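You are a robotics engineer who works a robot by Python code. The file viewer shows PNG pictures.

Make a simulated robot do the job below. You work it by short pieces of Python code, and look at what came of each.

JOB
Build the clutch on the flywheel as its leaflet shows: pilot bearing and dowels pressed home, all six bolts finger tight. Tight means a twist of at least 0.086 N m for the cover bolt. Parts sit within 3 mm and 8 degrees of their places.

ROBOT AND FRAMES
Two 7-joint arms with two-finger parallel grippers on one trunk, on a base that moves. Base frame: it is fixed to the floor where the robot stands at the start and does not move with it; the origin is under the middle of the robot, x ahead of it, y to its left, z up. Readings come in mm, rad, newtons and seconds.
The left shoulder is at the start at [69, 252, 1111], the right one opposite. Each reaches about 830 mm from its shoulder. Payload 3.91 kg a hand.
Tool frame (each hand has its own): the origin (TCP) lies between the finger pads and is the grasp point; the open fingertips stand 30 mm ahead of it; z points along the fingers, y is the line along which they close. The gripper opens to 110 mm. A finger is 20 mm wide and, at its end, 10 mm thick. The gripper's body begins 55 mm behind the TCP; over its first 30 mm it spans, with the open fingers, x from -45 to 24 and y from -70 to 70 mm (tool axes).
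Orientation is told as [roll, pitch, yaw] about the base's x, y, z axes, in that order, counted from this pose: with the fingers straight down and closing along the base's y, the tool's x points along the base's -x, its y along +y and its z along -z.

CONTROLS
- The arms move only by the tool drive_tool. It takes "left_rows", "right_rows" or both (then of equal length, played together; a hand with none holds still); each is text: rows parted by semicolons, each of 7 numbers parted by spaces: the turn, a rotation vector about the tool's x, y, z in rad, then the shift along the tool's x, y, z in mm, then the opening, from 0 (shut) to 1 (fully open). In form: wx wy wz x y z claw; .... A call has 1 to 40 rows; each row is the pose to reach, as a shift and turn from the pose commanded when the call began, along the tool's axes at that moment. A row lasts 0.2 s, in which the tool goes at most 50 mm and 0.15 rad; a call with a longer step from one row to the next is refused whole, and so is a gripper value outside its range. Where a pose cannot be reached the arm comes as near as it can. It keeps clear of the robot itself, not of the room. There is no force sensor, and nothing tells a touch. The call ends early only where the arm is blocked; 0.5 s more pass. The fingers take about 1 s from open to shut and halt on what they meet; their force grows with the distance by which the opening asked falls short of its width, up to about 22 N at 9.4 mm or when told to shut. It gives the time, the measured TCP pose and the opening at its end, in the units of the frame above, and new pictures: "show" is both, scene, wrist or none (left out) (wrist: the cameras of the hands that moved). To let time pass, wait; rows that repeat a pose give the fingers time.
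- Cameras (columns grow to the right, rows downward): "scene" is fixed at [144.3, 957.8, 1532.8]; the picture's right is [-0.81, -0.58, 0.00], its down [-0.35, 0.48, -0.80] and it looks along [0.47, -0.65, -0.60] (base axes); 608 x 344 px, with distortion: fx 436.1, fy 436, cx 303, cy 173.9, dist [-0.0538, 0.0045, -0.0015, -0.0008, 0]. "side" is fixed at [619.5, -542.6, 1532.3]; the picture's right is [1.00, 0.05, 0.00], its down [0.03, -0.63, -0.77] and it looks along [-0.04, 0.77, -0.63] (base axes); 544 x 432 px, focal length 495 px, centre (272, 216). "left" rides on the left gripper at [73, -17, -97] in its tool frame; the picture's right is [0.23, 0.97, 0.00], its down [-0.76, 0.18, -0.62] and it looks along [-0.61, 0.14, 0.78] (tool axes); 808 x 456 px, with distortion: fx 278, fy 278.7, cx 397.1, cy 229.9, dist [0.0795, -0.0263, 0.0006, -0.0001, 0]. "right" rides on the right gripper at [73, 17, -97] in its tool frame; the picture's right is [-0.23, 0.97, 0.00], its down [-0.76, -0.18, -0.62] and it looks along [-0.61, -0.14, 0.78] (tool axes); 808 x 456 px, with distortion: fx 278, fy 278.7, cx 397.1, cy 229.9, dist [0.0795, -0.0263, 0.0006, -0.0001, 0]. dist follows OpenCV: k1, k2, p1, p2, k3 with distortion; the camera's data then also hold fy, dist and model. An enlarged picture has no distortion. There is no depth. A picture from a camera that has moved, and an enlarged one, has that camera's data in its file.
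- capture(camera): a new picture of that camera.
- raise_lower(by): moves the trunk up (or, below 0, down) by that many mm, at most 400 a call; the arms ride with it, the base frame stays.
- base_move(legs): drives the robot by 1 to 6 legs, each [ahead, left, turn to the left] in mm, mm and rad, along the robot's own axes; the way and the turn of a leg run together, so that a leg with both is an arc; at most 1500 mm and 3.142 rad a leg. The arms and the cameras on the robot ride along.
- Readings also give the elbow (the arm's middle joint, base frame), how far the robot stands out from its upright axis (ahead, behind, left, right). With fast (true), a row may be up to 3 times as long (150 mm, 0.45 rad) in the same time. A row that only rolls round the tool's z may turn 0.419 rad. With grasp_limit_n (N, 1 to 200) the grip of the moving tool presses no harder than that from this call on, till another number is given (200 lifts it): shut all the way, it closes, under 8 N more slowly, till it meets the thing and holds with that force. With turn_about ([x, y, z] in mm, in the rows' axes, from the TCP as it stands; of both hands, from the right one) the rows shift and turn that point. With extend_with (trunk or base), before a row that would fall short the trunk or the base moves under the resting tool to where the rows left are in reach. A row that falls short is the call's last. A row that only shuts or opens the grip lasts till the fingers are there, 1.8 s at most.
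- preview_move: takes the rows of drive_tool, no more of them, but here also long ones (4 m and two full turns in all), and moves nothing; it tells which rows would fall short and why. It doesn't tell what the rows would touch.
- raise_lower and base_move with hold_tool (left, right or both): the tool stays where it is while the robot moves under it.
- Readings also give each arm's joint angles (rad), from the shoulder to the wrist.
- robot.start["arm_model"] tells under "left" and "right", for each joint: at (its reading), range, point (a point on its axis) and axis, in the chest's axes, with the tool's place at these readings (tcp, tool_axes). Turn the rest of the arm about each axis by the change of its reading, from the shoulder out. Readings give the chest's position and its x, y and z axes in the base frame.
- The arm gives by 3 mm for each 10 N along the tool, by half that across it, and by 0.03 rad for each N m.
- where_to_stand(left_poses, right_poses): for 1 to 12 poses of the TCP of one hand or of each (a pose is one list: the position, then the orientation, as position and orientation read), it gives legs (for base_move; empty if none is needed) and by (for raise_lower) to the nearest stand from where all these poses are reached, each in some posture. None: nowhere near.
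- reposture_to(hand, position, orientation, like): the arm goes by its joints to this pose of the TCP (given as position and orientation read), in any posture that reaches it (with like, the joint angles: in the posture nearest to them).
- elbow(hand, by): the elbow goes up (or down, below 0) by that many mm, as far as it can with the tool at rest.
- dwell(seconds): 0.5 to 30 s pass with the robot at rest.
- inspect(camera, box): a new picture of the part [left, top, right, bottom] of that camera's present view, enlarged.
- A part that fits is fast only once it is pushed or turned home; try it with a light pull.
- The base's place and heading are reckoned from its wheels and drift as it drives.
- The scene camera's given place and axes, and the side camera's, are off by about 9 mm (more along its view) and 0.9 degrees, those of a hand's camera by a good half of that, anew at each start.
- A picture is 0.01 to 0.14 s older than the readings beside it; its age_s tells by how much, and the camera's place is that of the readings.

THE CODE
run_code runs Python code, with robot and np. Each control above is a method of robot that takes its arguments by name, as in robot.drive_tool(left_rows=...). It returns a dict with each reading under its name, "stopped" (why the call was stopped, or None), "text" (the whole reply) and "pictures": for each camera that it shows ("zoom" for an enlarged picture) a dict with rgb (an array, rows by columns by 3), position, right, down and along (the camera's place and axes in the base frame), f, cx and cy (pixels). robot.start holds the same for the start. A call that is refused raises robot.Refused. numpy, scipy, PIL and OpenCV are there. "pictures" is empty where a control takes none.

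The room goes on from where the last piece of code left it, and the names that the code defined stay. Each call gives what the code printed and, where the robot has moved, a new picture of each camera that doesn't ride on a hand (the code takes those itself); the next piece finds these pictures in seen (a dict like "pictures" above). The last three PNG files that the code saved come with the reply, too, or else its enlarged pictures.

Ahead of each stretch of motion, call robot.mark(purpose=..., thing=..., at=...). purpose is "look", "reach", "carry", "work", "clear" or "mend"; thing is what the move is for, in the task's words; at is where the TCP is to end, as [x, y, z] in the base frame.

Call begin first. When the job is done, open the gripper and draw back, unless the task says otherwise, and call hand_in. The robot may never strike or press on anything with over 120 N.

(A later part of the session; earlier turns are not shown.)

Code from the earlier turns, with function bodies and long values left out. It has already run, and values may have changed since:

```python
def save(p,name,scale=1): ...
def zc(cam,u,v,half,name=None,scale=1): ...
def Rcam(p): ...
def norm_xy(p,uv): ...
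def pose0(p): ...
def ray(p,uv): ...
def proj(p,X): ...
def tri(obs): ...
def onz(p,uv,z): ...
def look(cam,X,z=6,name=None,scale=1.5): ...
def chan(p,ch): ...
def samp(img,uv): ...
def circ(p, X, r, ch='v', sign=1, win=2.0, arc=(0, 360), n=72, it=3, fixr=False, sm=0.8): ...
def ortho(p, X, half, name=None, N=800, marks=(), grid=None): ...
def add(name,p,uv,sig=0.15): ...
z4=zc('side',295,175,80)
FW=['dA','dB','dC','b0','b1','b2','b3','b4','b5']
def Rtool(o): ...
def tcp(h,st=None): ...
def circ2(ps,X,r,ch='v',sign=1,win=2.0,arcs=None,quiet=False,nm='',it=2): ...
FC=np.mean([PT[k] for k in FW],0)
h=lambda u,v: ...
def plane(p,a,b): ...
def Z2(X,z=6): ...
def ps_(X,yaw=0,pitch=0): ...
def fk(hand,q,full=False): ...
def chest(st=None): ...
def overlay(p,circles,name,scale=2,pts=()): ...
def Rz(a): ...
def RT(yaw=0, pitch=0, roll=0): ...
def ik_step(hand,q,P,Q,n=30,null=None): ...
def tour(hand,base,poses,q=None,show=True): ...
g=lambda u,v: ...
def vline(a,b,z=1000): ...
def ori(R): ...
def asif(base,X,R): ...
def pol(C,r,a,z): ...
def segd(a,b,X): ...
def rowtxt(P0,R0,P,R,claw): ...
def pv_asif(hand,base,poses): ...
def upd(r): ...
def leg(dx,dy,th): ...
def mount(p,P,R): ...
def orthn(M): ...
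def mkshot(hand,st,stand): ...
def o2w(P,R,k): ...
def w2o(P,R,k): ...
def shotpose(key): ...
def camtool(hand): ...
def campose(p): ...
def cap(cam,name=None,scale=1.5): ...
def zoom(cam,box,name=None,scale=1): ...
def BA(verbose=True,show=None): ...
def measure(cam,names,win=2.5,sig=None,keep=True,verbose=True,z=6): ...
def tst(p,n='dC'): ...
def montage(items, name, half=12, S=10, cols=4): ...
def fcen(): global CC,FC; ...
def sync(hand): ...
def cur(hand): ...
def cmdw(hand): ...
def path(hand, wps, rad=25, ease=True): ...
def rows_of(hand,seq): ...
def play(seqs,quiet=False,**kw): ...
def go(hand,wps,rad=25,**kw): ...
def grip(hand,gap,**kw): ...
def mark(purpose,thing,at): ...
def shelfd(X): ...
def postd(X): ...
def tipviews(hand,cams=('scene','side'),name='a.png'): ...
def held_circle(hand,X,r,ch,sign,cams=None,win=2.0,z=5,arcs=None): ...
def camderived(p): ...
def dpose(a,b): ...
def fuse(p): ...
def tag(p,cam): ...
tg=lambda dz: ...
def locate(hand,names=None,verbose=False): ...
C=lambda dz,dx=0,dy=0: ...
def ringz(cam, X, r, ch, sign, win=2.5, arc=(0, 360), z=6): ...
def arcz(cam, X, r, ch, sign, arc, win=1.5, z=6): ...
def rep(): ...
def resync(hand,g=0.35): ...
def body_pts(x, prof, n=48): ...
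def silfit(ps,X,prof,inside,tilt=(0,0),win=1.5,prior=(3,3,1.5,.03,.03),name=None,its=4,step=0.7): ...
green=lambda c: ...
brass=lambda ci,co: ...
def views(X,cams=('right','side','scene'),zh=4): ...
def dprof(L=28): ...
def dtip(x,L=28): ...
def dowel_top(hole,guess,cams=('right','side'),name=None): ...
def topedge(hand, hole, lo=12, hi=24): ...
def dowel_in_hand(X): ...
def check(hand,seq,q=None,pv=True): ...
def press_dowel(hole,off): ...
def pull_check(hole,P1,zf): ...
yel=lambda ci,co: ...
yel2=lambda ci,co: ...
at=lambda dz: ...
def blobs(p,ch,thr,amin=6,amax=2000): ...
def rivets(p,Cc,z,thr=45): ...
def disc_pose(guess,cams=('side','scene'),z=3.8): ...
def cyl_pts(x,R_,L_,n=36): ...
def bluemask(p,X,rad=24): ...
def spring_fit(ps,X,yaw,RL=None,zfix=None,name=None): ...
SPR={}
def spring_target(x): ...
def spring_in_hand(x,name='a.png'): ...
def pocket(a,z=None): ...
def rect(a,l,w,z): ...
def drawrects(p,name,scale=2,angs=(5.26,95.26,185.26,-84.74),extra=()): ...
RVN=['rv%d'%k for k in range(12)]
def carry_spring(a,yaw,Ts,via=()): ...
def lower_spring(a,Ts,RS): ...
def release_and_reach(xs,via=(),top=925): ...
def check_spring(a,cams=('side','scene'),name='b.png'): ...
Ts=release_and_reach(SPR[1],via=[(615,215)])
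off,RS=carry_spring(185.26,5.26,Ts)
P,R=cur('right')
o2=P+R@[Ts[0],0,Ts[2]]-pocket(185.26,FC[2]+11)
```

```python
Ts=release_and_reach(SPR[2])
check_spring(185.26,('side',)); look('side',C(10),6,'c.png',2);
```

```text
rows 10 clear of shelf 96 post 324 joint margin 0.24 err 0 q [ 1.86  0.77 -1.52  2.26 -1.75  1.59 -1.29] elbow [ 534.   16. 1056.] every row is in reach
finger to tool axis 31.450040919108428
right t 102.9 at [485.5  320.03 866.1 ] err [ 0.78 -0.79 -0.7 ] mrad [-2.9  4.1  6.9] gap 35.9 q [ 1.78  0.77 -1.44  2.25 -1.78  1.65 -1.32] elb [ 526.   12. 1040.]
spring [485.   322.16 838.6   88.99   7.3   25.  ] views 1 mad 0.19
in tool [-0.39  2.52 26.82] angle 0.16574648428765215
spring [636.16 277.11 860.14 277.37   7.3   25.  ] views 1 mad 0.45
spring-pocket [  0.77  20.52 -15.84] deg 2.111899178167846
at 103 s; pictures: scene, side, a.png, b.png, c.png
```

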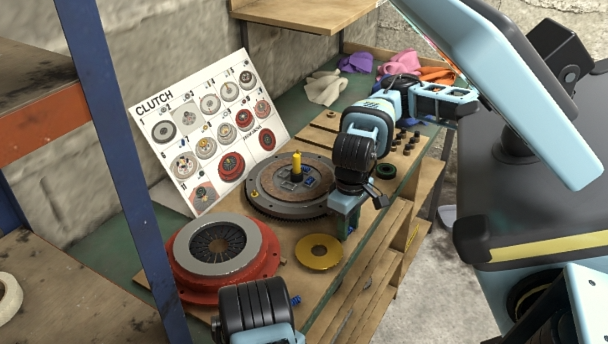

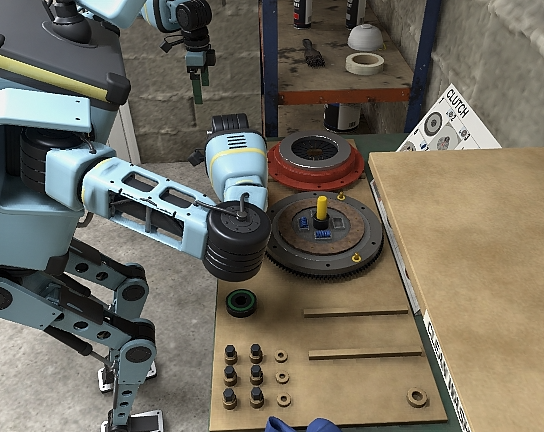

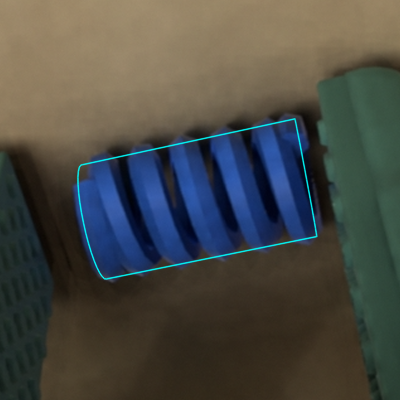

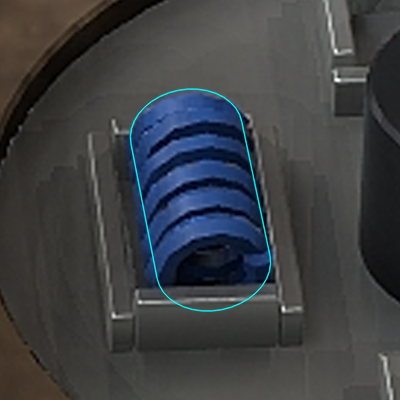

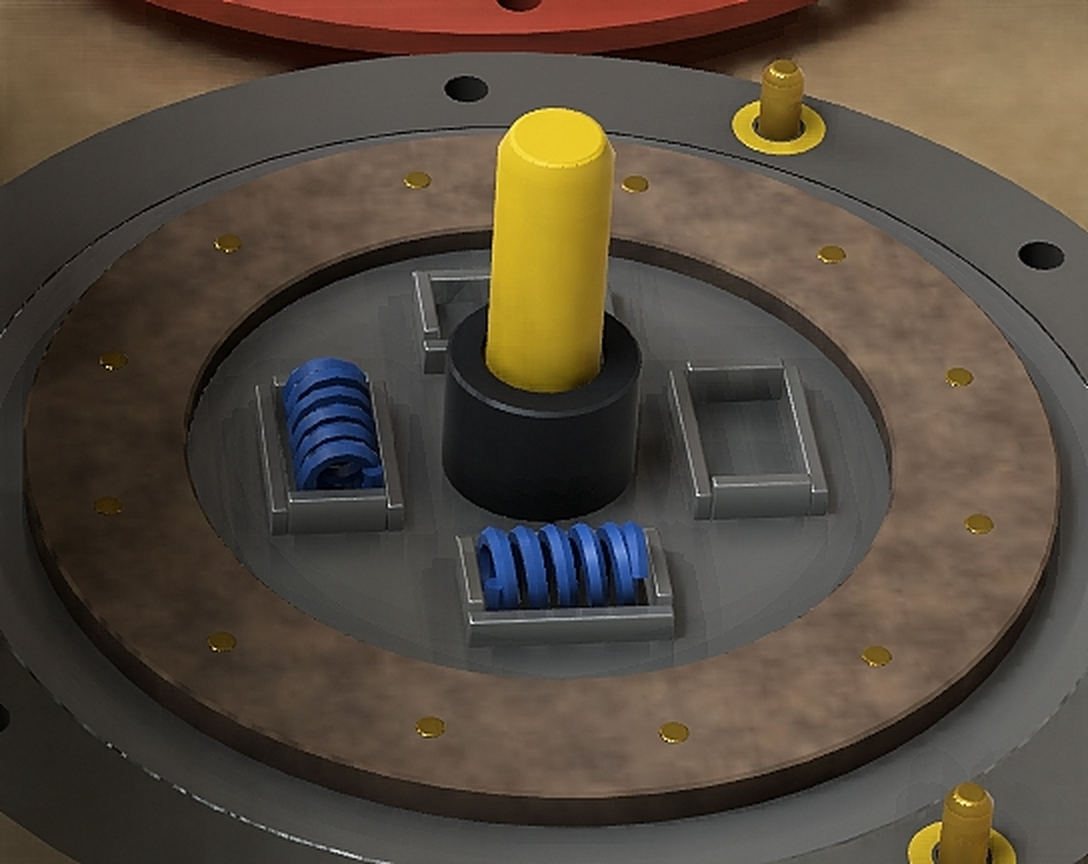

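```python
grip('right',0)
off,RS=carry_spring(5.26,5.26,Ts,via=[(660,325),(712,305)])
P,R=cur('right'); o2=P+R@[Ts[0],0,Ts[2]]-pocket(5.26,FC[2]+11); print(o2)
cap('side');look('side',pocket(5.26),6,'b.png',2);
```

```text
right t 103.5 at [484.7  319.93 866.6 ] err [-0.02 -0.89 -0.2 ] mrad [-2.9  3.1  6.9] gap 27.2 q [ 1.78  0.77 -1.44  2.25 -1.78  1.65 -1.32] elb [ 526.   12. 1040.]
rows 13 clear of shelf 70 post 321 joint margin 0.25 err 0 q [ 1.99  0.8  -1.46  1.53 -1.63  1.62 -2.16] elbow [ 535.    8. 1092.] every row is in reach
finger to tool axis 26.307012829663307
right t 106.6 at [708.11 262.61 913.  ] err [-0.19 -0.69 -0.81] mrad [ 1.2 -1.9  3.5] gap 27.2 q [ 1.9   0.79 -1.34  1.53 -1.7   1.67 -2.17] elb [ 533.   11. 1076.]
located by ['b1', 'b2', 'b4', 'rv1', 'rv2', 'rv3', 'rv8', 'rv9', 'rv10'] d [-0.49 -0.48  0.02 -0.56  0.22 -1.03] rms 0.02 true-cmd [-1.02 -1.05 -0.92  0.35 -1.1   1.82]
spring [708.16 263.01 886.06 103.91   7.3   25.  ] views 1 mad 0.63
offset [-0.52 -0.33 10.08] in tool [-0.92  0.66 26.83]
[-0.99 -1.04 10.08]
at 107 s; pictures: scene, side, a.png, b.png
```

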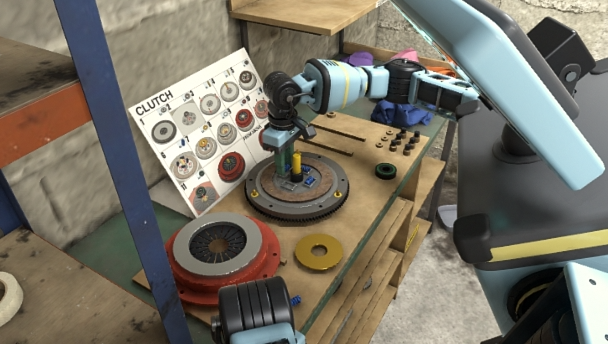

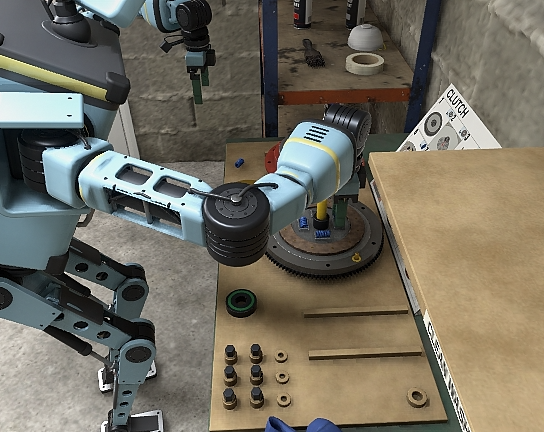

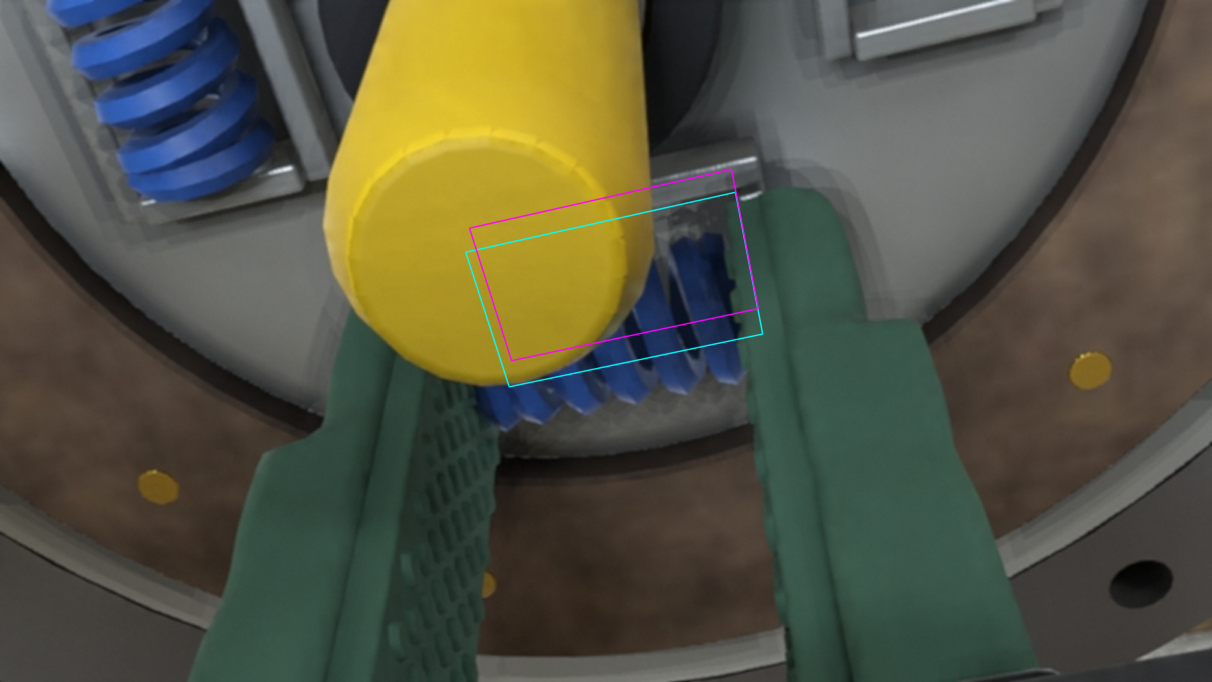

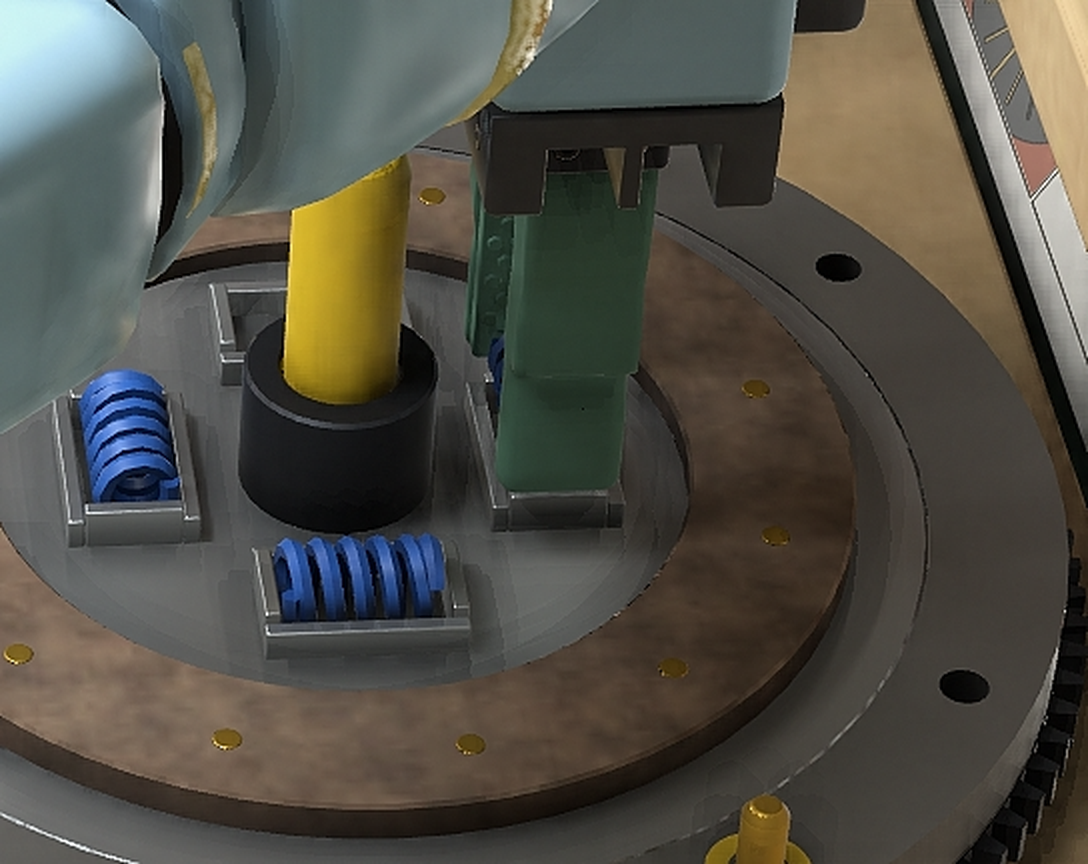

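```python
lower_spring(5.26,Ts,RS); cap('scene');look('scene',pocket(5.26),6,'b.png',2); cap('right'); drawrects(look('right',pocket(5.26),4),'c.png',1.5,[5.26])
```

```text
off [-0.99 -1.04 10.08]
right t 107.6 at [710.1  264.03 906.8 ] err [ 0.81 -0.32 -0.1 ] mrad [ 1.2 -1.9  3.5] gap 27.2 q [ 1.89  0.79 -1.34  1.51 -1.7   1.66 -2.18] elb [ 532.   13. 1073.]
located by ['b1', 'b2', 'b4', 'rv1', 'rv2', 'rv3', 'rv8', 'rv9', 'rv10'] d [-1.23 -0.18  0.05  0.23  0.51 -0.42] rms 0.02 true-cmd [-0.43 -0.53 -0.5   0.55 -1.67  1.42]
tips 11.426984991124186 off [0.61 0.52 3.6 ]
at 108 s; pictures: scene, side, b.png, c.png
```

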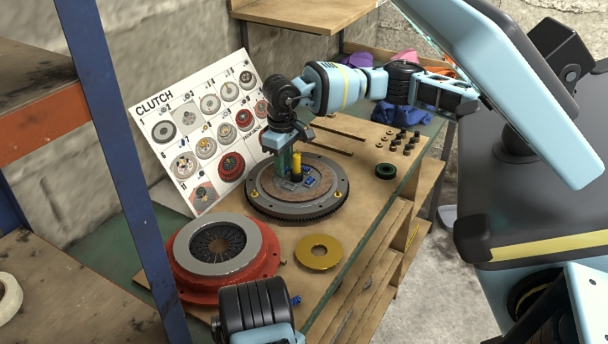

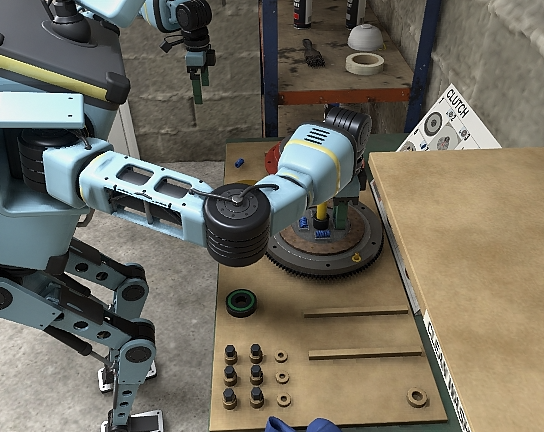

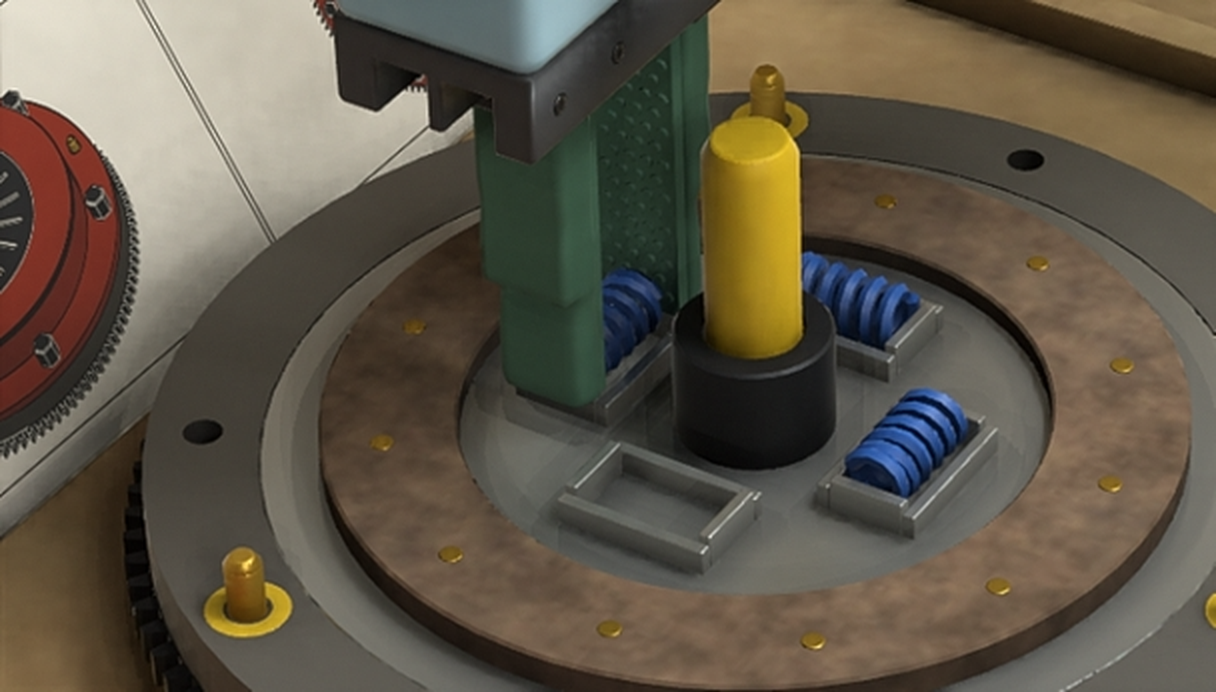

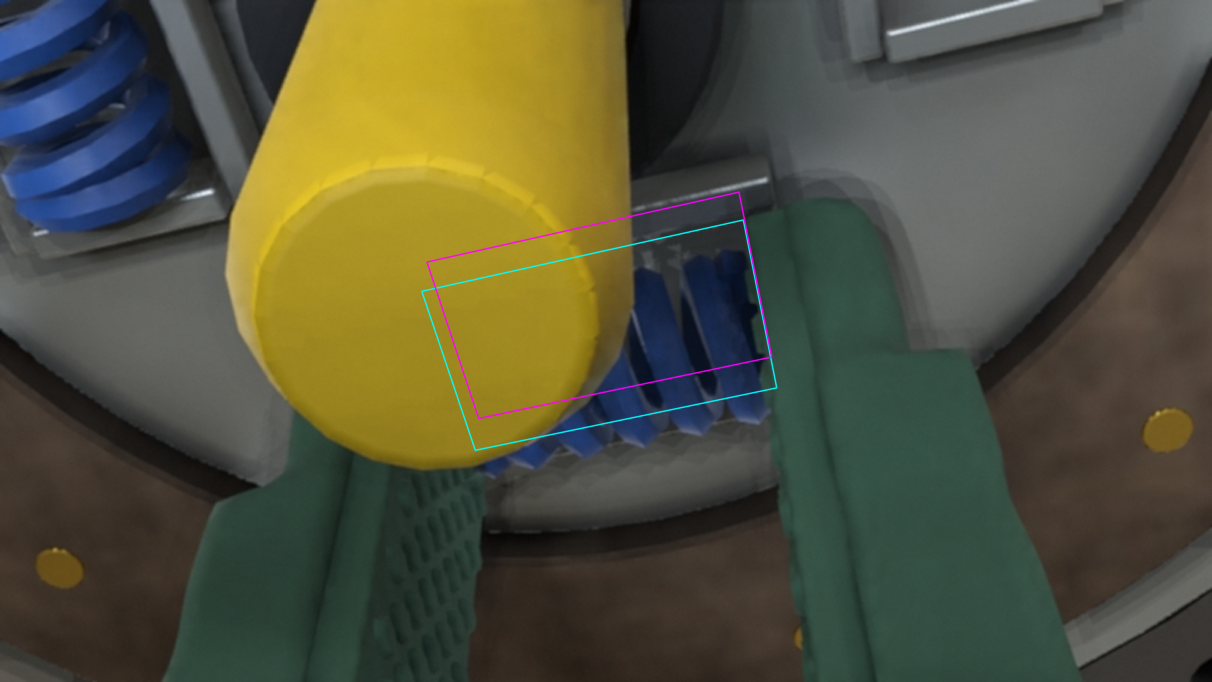

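```python
Ts=release_and_reach(SPR[3],via=[(712,310),(660,345)],top=935)
look('scene',C(10),6,'c.png',2) if cap('scene') else 0; cap('side'); look('side',C(10),6,'b.png',2);
```

```text
rows 16 clear of shelf 74 post 108 joint margin 0.31 err 0 q [ 1.93  0.08 -1.57  1.61 -1.71  1.56 -0.89] elbow [ 532.  241. 1064.] every row is in reach
finger to tool axis 31.748773761504097
right t 112.0 at [468.02 542.44 865.5 ] err [-0.73 -0.42 -1.3 ] mrad [-1.3 -0.6  2.7] gap 35.8 q [ 1.84  0.08 -1.48  1.62 -1.8   1.65 -0.91] elb [ 525.  242. 1039.]
spring [468.97 543.56 838.6   68.51   7.3   25.  ] views 1 mad 0.26
in tool [-0.55  2.08 26.61] angle -0.09400595619329977
at 112 s; pictures: scene, side, a.png, c.png, b.png
```

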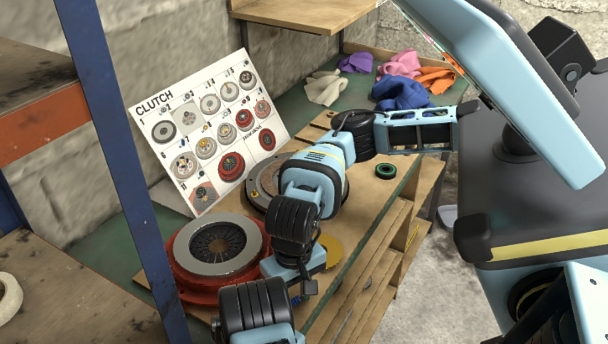

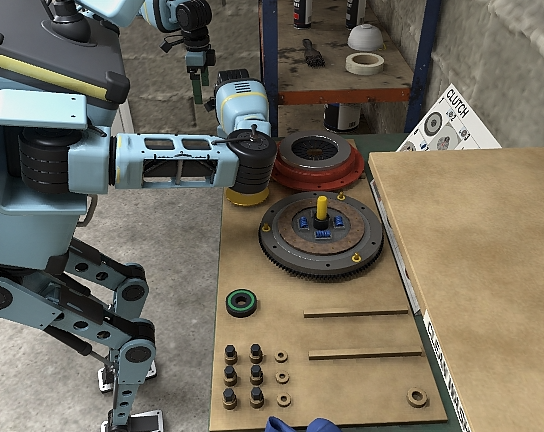

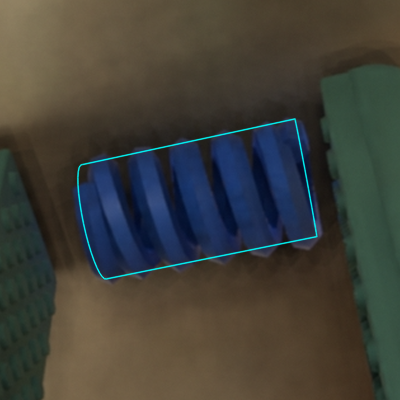

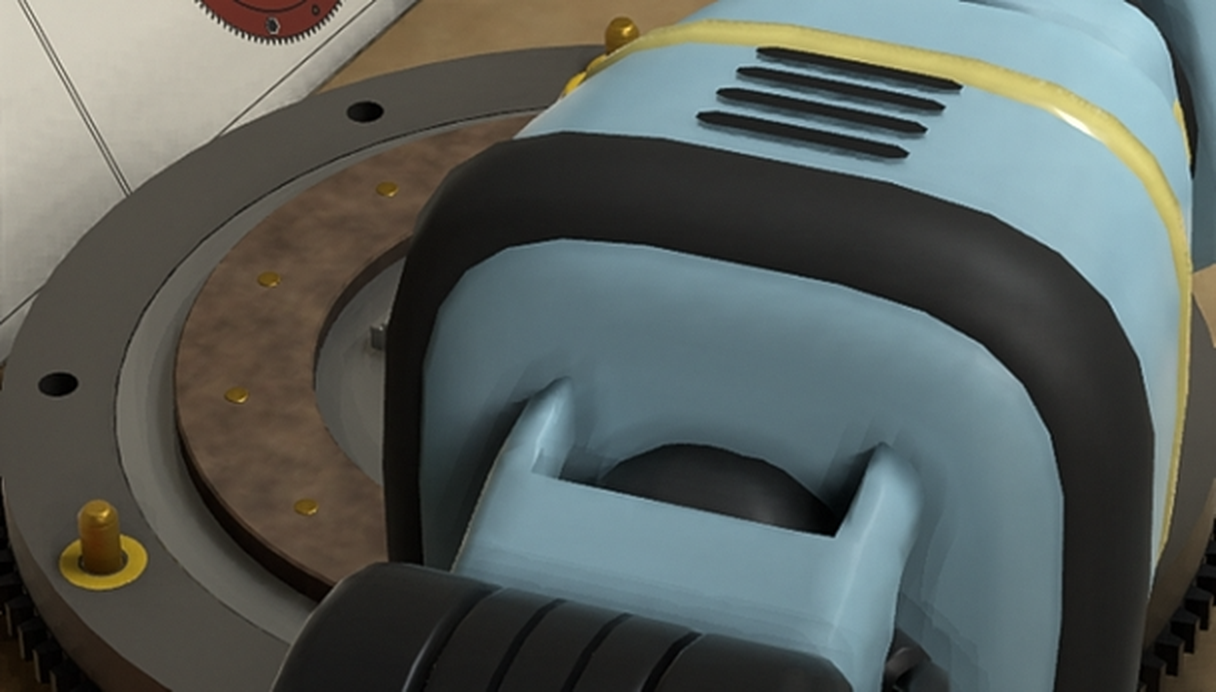

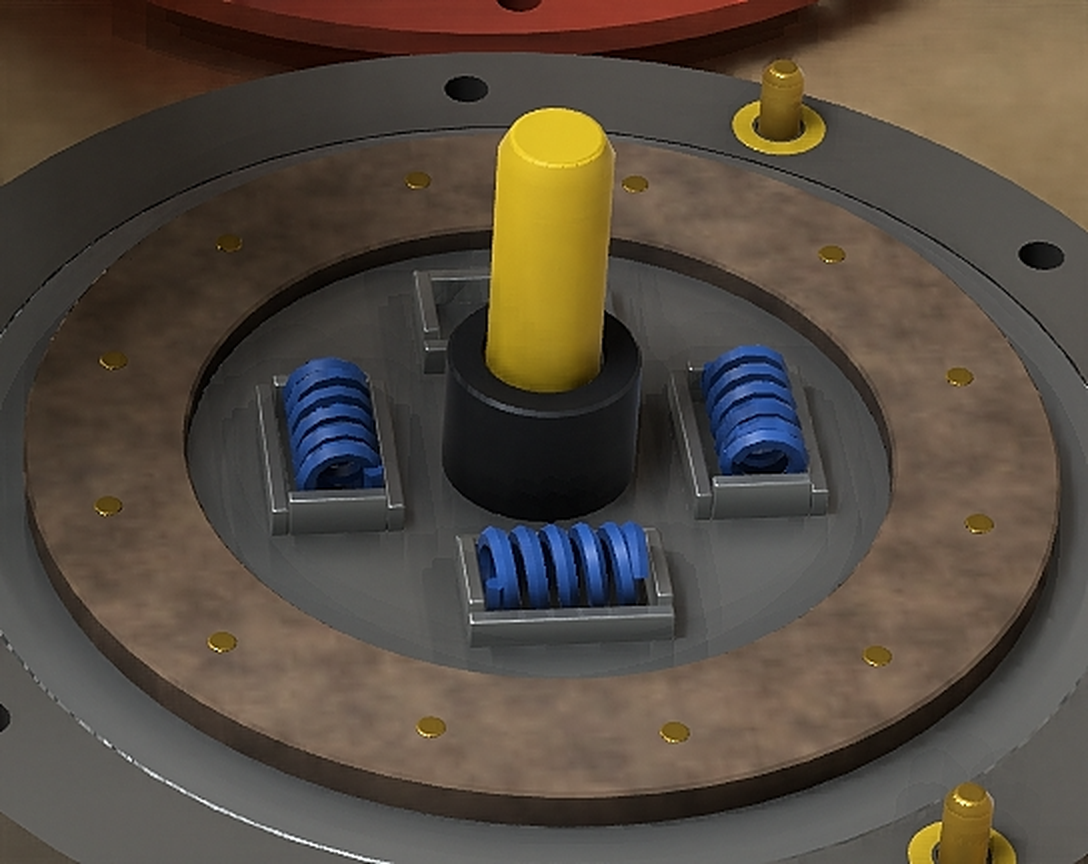

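```python
grip('right',0)
off,RS=carry_spring(95.26,-84.74,Ts)
P,R=cur('right'); o2=P+R@[Ts[0],0,Ts[2]]-pocket(95.26,FC[2]+11); print(o2)
if np.linalg.norm((off-o2)[:2])<1.0:
    Ts[0]=(off-o2)@R[:,0]+Ts[0]
    lower_spring(95.26,Ts,RS); cap('scene');look('scene',pocket(95.26),6,'b.png',2); cap('right'); drawrects(look('right',pocket(95.26),4),'c.png',1.5,[95.26])
```

```text
right t 112.6 at [468.02 542.44 865.6 ] err [-0.73 -0.42 -1.2 ] mrad [-1.3 -0.6  2.7] gap 27.0 q [ 1.84  0.08 -1.48  1.62 -1.8   1.65 -0.91] elb [ 525.  242. 1039.]
rows 15 clear of shelf 93 post 108 joint margin 0.32 err 0 q [ 1.97  0.77 -1.46  1.66 -1.64  1.62 -0.43] elbow [ 538.   18. 1092.] every row is in reach
finger to tool axis 27.625776549189013
right t 116.1 at [669.83 296.41 914.9 ] err [ 1.21 -0.75  1.31] mrad [-6.7 -3.6  0.3] gap 27.0 q [ 1.85  0.75 -1.28  1.65 -1.73  1.72 -0.45] elb [ 533.   24. 1064.]
located by ['b0', 'b2', 'rv0', 'rv1', 'rv2', 'rv3', 'rv4', 'rv5', 'rv6', 'rv11'] d [-0.82 -0.34 -0.3  -0.04  1.22 -1.1 ] rms 0.03 true-cmd [-0.26 -0.4  -0.09 -6.6  -1.34 -1.28]
spring [668.47 295.61 886.9    6.02   7.3   25.  ] views 1 mad 0.21
offset [-0.19 -1.   10.92] in tool [-0.98 -0.   26.61]
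[-0.22 -0.57 10.92]
off [-0.18 -1.   10.92]
right t 117.1 at [669.23 297.11 910.8 ] err [ 0.43 -1.05  4.73] mrad [-4.7 -3.4  0.3] gap 27.0 q [ 1.84  0.74 -1.28  1.65 -1.73  1.72 -0.45] elb [ 532.   22. 1062.]
located by ['b0', 'b2', 'rv0', 'rv1', 'rv2', 'rv3', 'rv4', 'rv5', 'rv6', 'rv11'] d [-0.67  0.19 -0.02  0.03  0.93 -1.44] rms 0.03 true-cmd [-1.12 -0.53  4.05 -5.45 -1.46 -0.62]
tips 15.14079930999037 off [-0.86 -0.1   7.54]
at 117 s; pictures: scene, side, a.png, b.png, c.png
```

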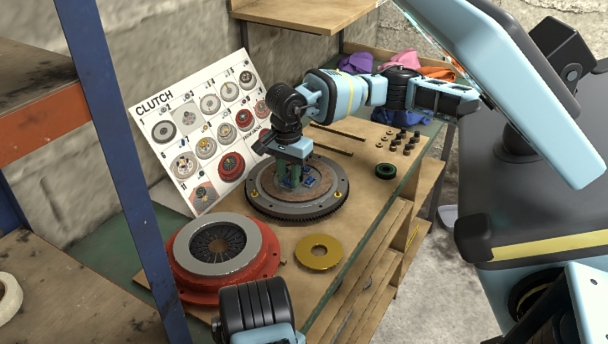

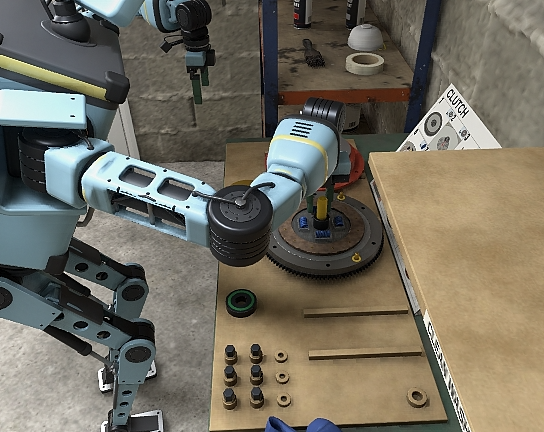

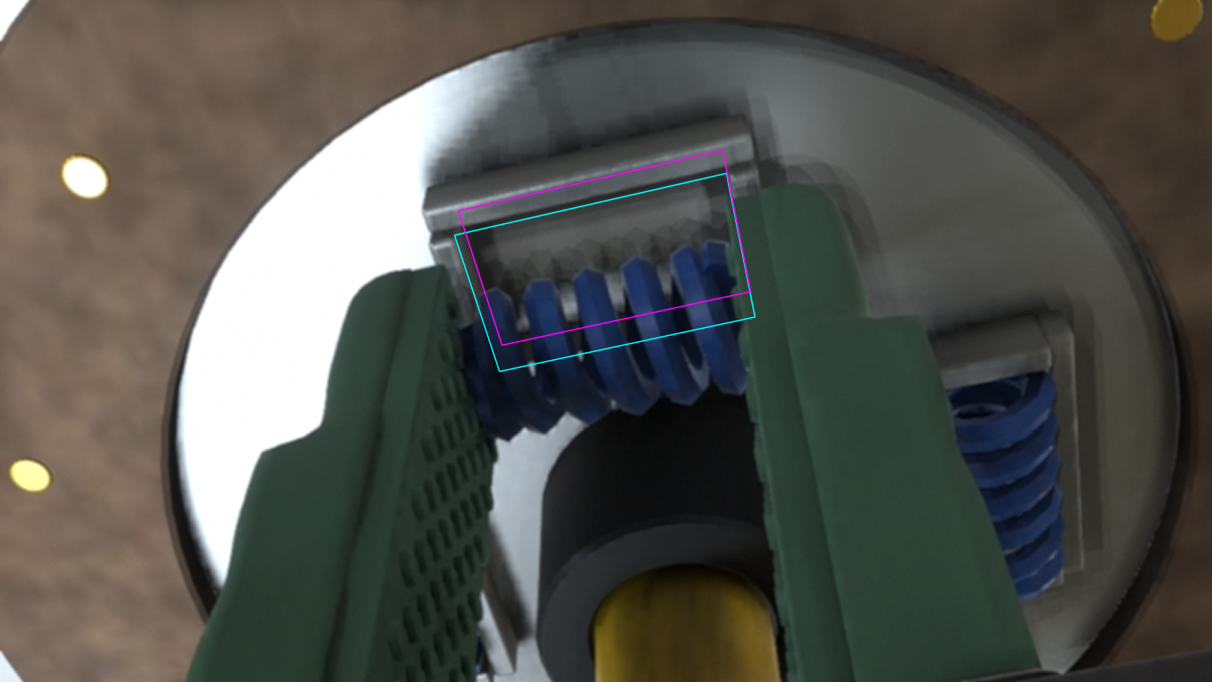

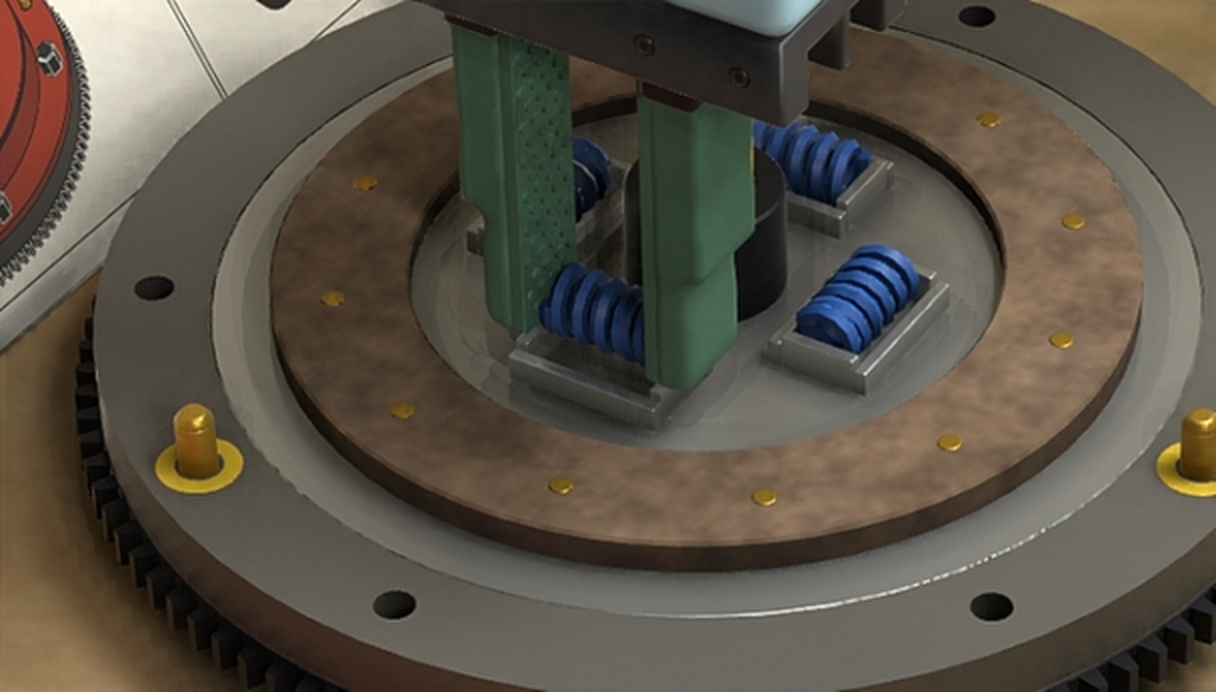

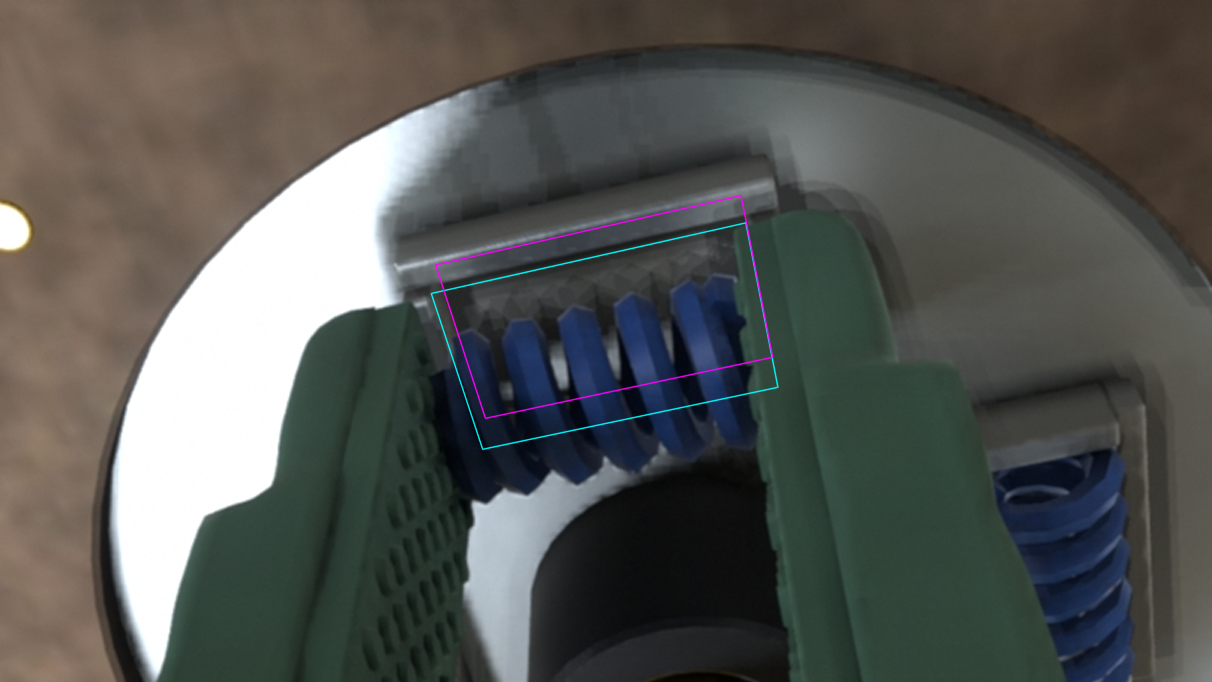

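```python
xd=disc_pose(C(8.0))
Pc,_=cmdw('right'); ax_=Rz(5.26)[:,0]
mark('mend','spring',Pc+ax_*.8)
play({'right':[(Pc+[0,0,4],RS,0),(Pc+[0,0,5.5]+ax_*.7,RS,0),(Pc+[0,0,4.5]+ax_*.8,RS,0),(Pc+[0,0,2]+ax_*.8,RS,0),(Pc+[0,0,.3]+ax_*.8,RS,0)]})
locate('right',FW[3:]+RVN); P,R=cur('right'); print('tips',P[2]-30-FC[2],'off',P+R@[Ts[0],0,Ts[2]]-pocket(95.26,FC[2]+11))
cap('scene');look('scene',pocket(95.26),6,'b.png',2); drawrects(look('right',pocket(95.26),4),'c.png',1.5,[95.26])
```

```text
disc-FC [-0.13  0.41  8.01] deg [-0.06 -0.03  0.02] n [8, 9] mad 0.06
right t 118.4 at [669.92 297.61 906.6 ] err [ 0.33 -0.62  0.23] mrad [-6.7 -3.6  0.3] gap 27.0 q [ 1.84  0.74 -1.29  1.65 -1.74  1.71 -0.45] elb [ 535.   23. 1062.]
located by ['b0', 'b2', 'rv0', 'rv1', 'rv2', 'rv3', 'rv4', 'rv5', 'rv6', 'rv11'] d [ 0.03 -0.5   0.24 -0.8   1.07 -0.32] rms 0.04 true-cmd [-0.61 -0.79  0.15 -6.29 -1.07 -0.51]
tips 11.543910658557252 off [ 0.44 -0.31  3.94]
at 118 s; pictures: scene, side, b.png, c.png
```

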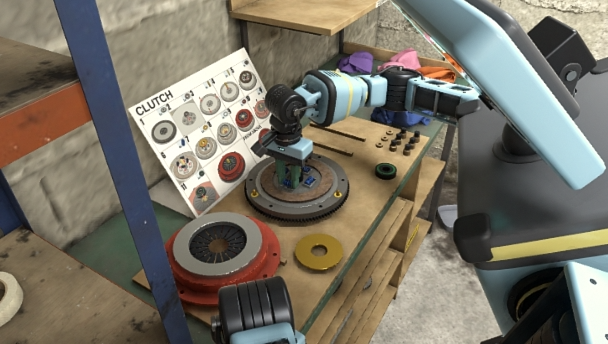

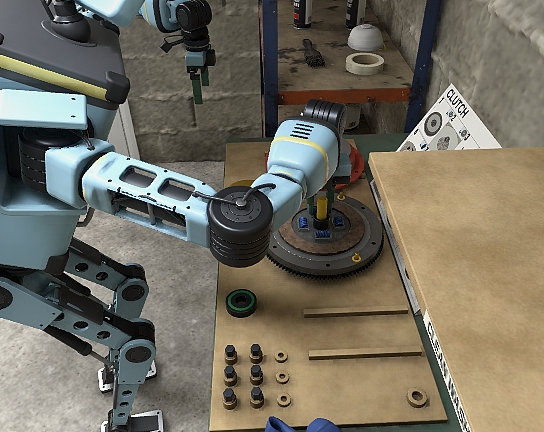

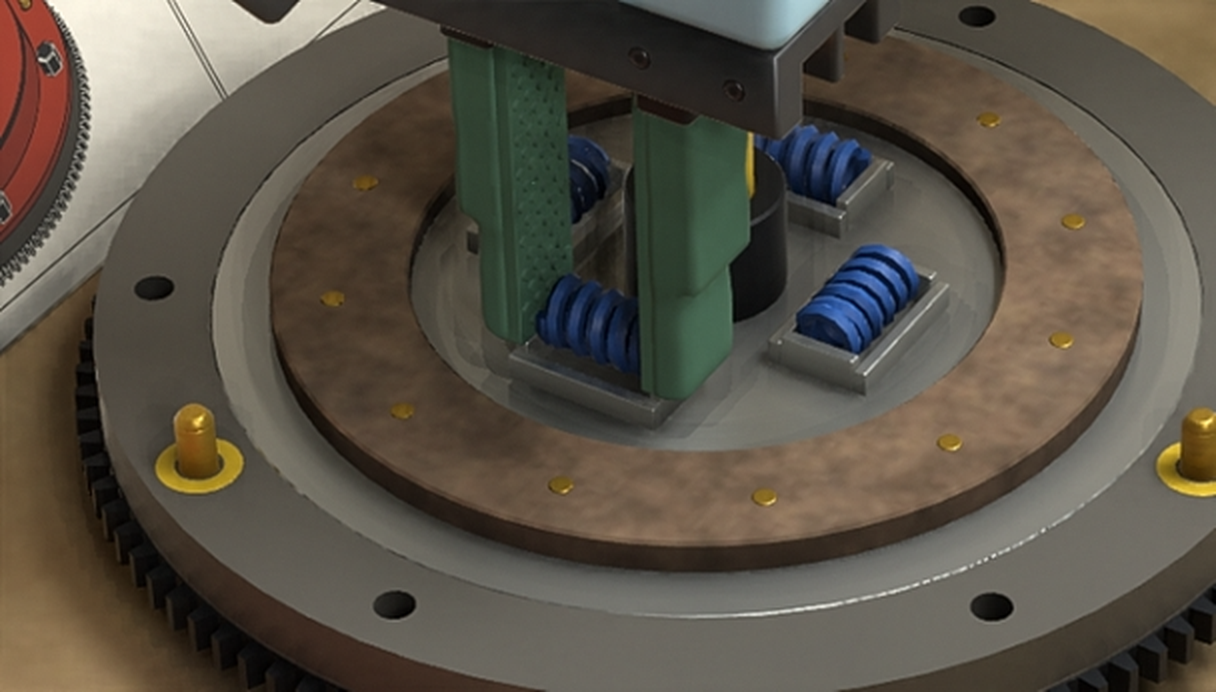

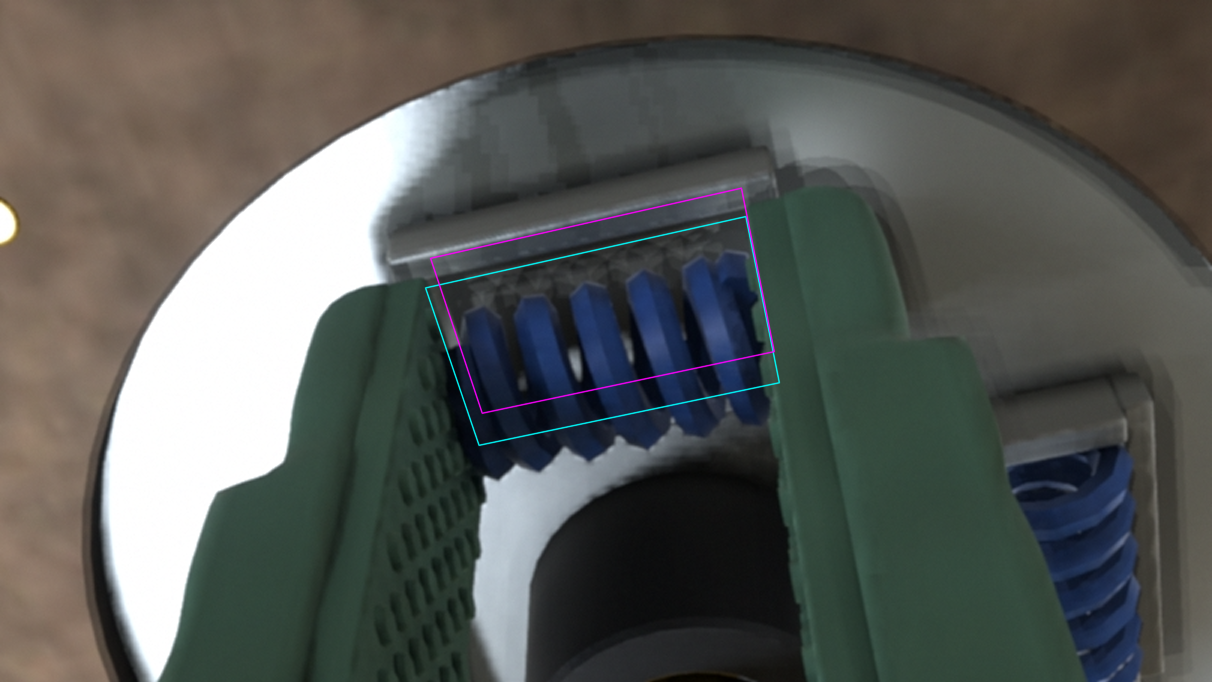

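```python
X=np.array([501.8,406.5,846.]); cap('scene'); ps=[look('scene',X,6),z4]
o=circ2(ps,X,17.8,'y',1,2,nm='hole',arcs=[[(-30,-29.9),(60,200)],[(-170,-10)]]); o1=circ2(ps,X,51,'y',-1,2,nm='rim',arcs=[[(-130,20)],[(10,170)]])
gold=lambda ci,co: ci[0]>2.3*ci[2] and not green(co) and not(co[0]>2.3*co[2])
x=silfit(ps,X,[(0,50.2),(-.8,51.2),(-2.4,51.2),(-3.2,50.4)],gold,name='a.png',prior=(3,3,3,.002,.002),win=2,step=2); RET=x[:3].copy(); print(RET)
p=look('right',C(27),3.5); f=circ(p,C(27.4),16.5,'v',0,2,arc=(30,150)); print('hub',f['X']-FC,f['r'])
```

```text
hole [501.47 408.91 843.22] r [16.5  17.85] e [0.36 0.36] mad [0.01 0.04]
rim [501.89 408.27 843.72] r [51.58 51.39] e [0.05 0.05] mad [0.05 0.03]
silfit shift [-0.12  1.41 -1.2 ] tilt deg [ 0.24 -0.48] n [78, 73] mad 0.11
[501.68 407.91 844.8 ]
hub [-0.14 -0.03 27.4 ] 16.185067879805587
at 118 s; pictures: a.png
```

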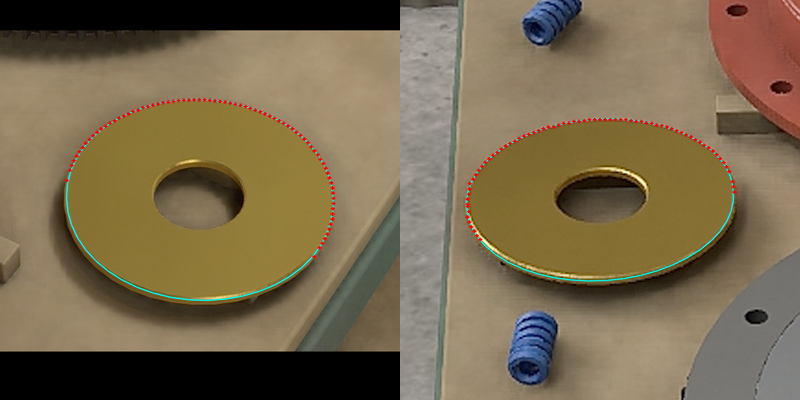

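```python
RET=np.array([501.8,408.1,844.6])
Pc,Rc=cmdw('right'); mark('clear','spring',Pc+[0,0,30]); play({'right':[(Pc,Rc,34/110)]},quiet=True)
RR=RT(-30); G=RET+[0,0,30-6.5]
seq=path('right',[(Pc+[0,0,14],Rc,35,12),(Pc+[-5,25,30],Rc,38,30),(np.array([600,370,930]),RT(-60),70),(G+[0,1,45],RR,110,35),(G+[0,1,15],RR,110,14)],rad=25)
q,ms,mp=check('right',seq); mark('reach','retainer plate',G); play({'right':seq})
cap('right','a.png'); P,R=cur('right'); p=look('right',RET,1.7)
f=circ(p,RET,17.8,'y',1,3); f2=circ(p,RET,51.2,'y',-1,3,arc=[(100,200)]); print('hole',f['X']-RET,f['r'],f['mad'],'tool',(f['X']-P)@R,'rim',f2['X']-RET,f2['r'],f2['mad'])
overlay(p,[(*f['X'],f['r']),(*f['X'],51.2)],'b.png',1.5)
cap('side');look('side',C(10),6,'c.png',2);
```

```text
rows 13 clear of shelf 102 post 237 joint margin 0.31 err 0 q [ 1.91  0.5  -1.52  1.99 -1.71  1.6  -0.79] elbow [ 553.  105. 1067.] every row is in reach
right t 122.1 at [501.73 408.12 883.4 ] err [-0.07 -0.98  0.3 ] mrad [-3.2 -1.6  3.9] gap 108.1 q [ 1.83  0.49 -1.41  2.   -1.76  1.7  -0.8 ] elb [ 548.  109. 1044.]
hole [-0.5   1.35  0.  ] 16.981958527125975 0.05064497114708644 tool [ 0.65  0.97 38.77] rim [-0.58  1.96  0.  ] 50.53055032188063 0.1074510948912959
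at 122 s; pictures: scene, side, a.png, b.png, c.png
```

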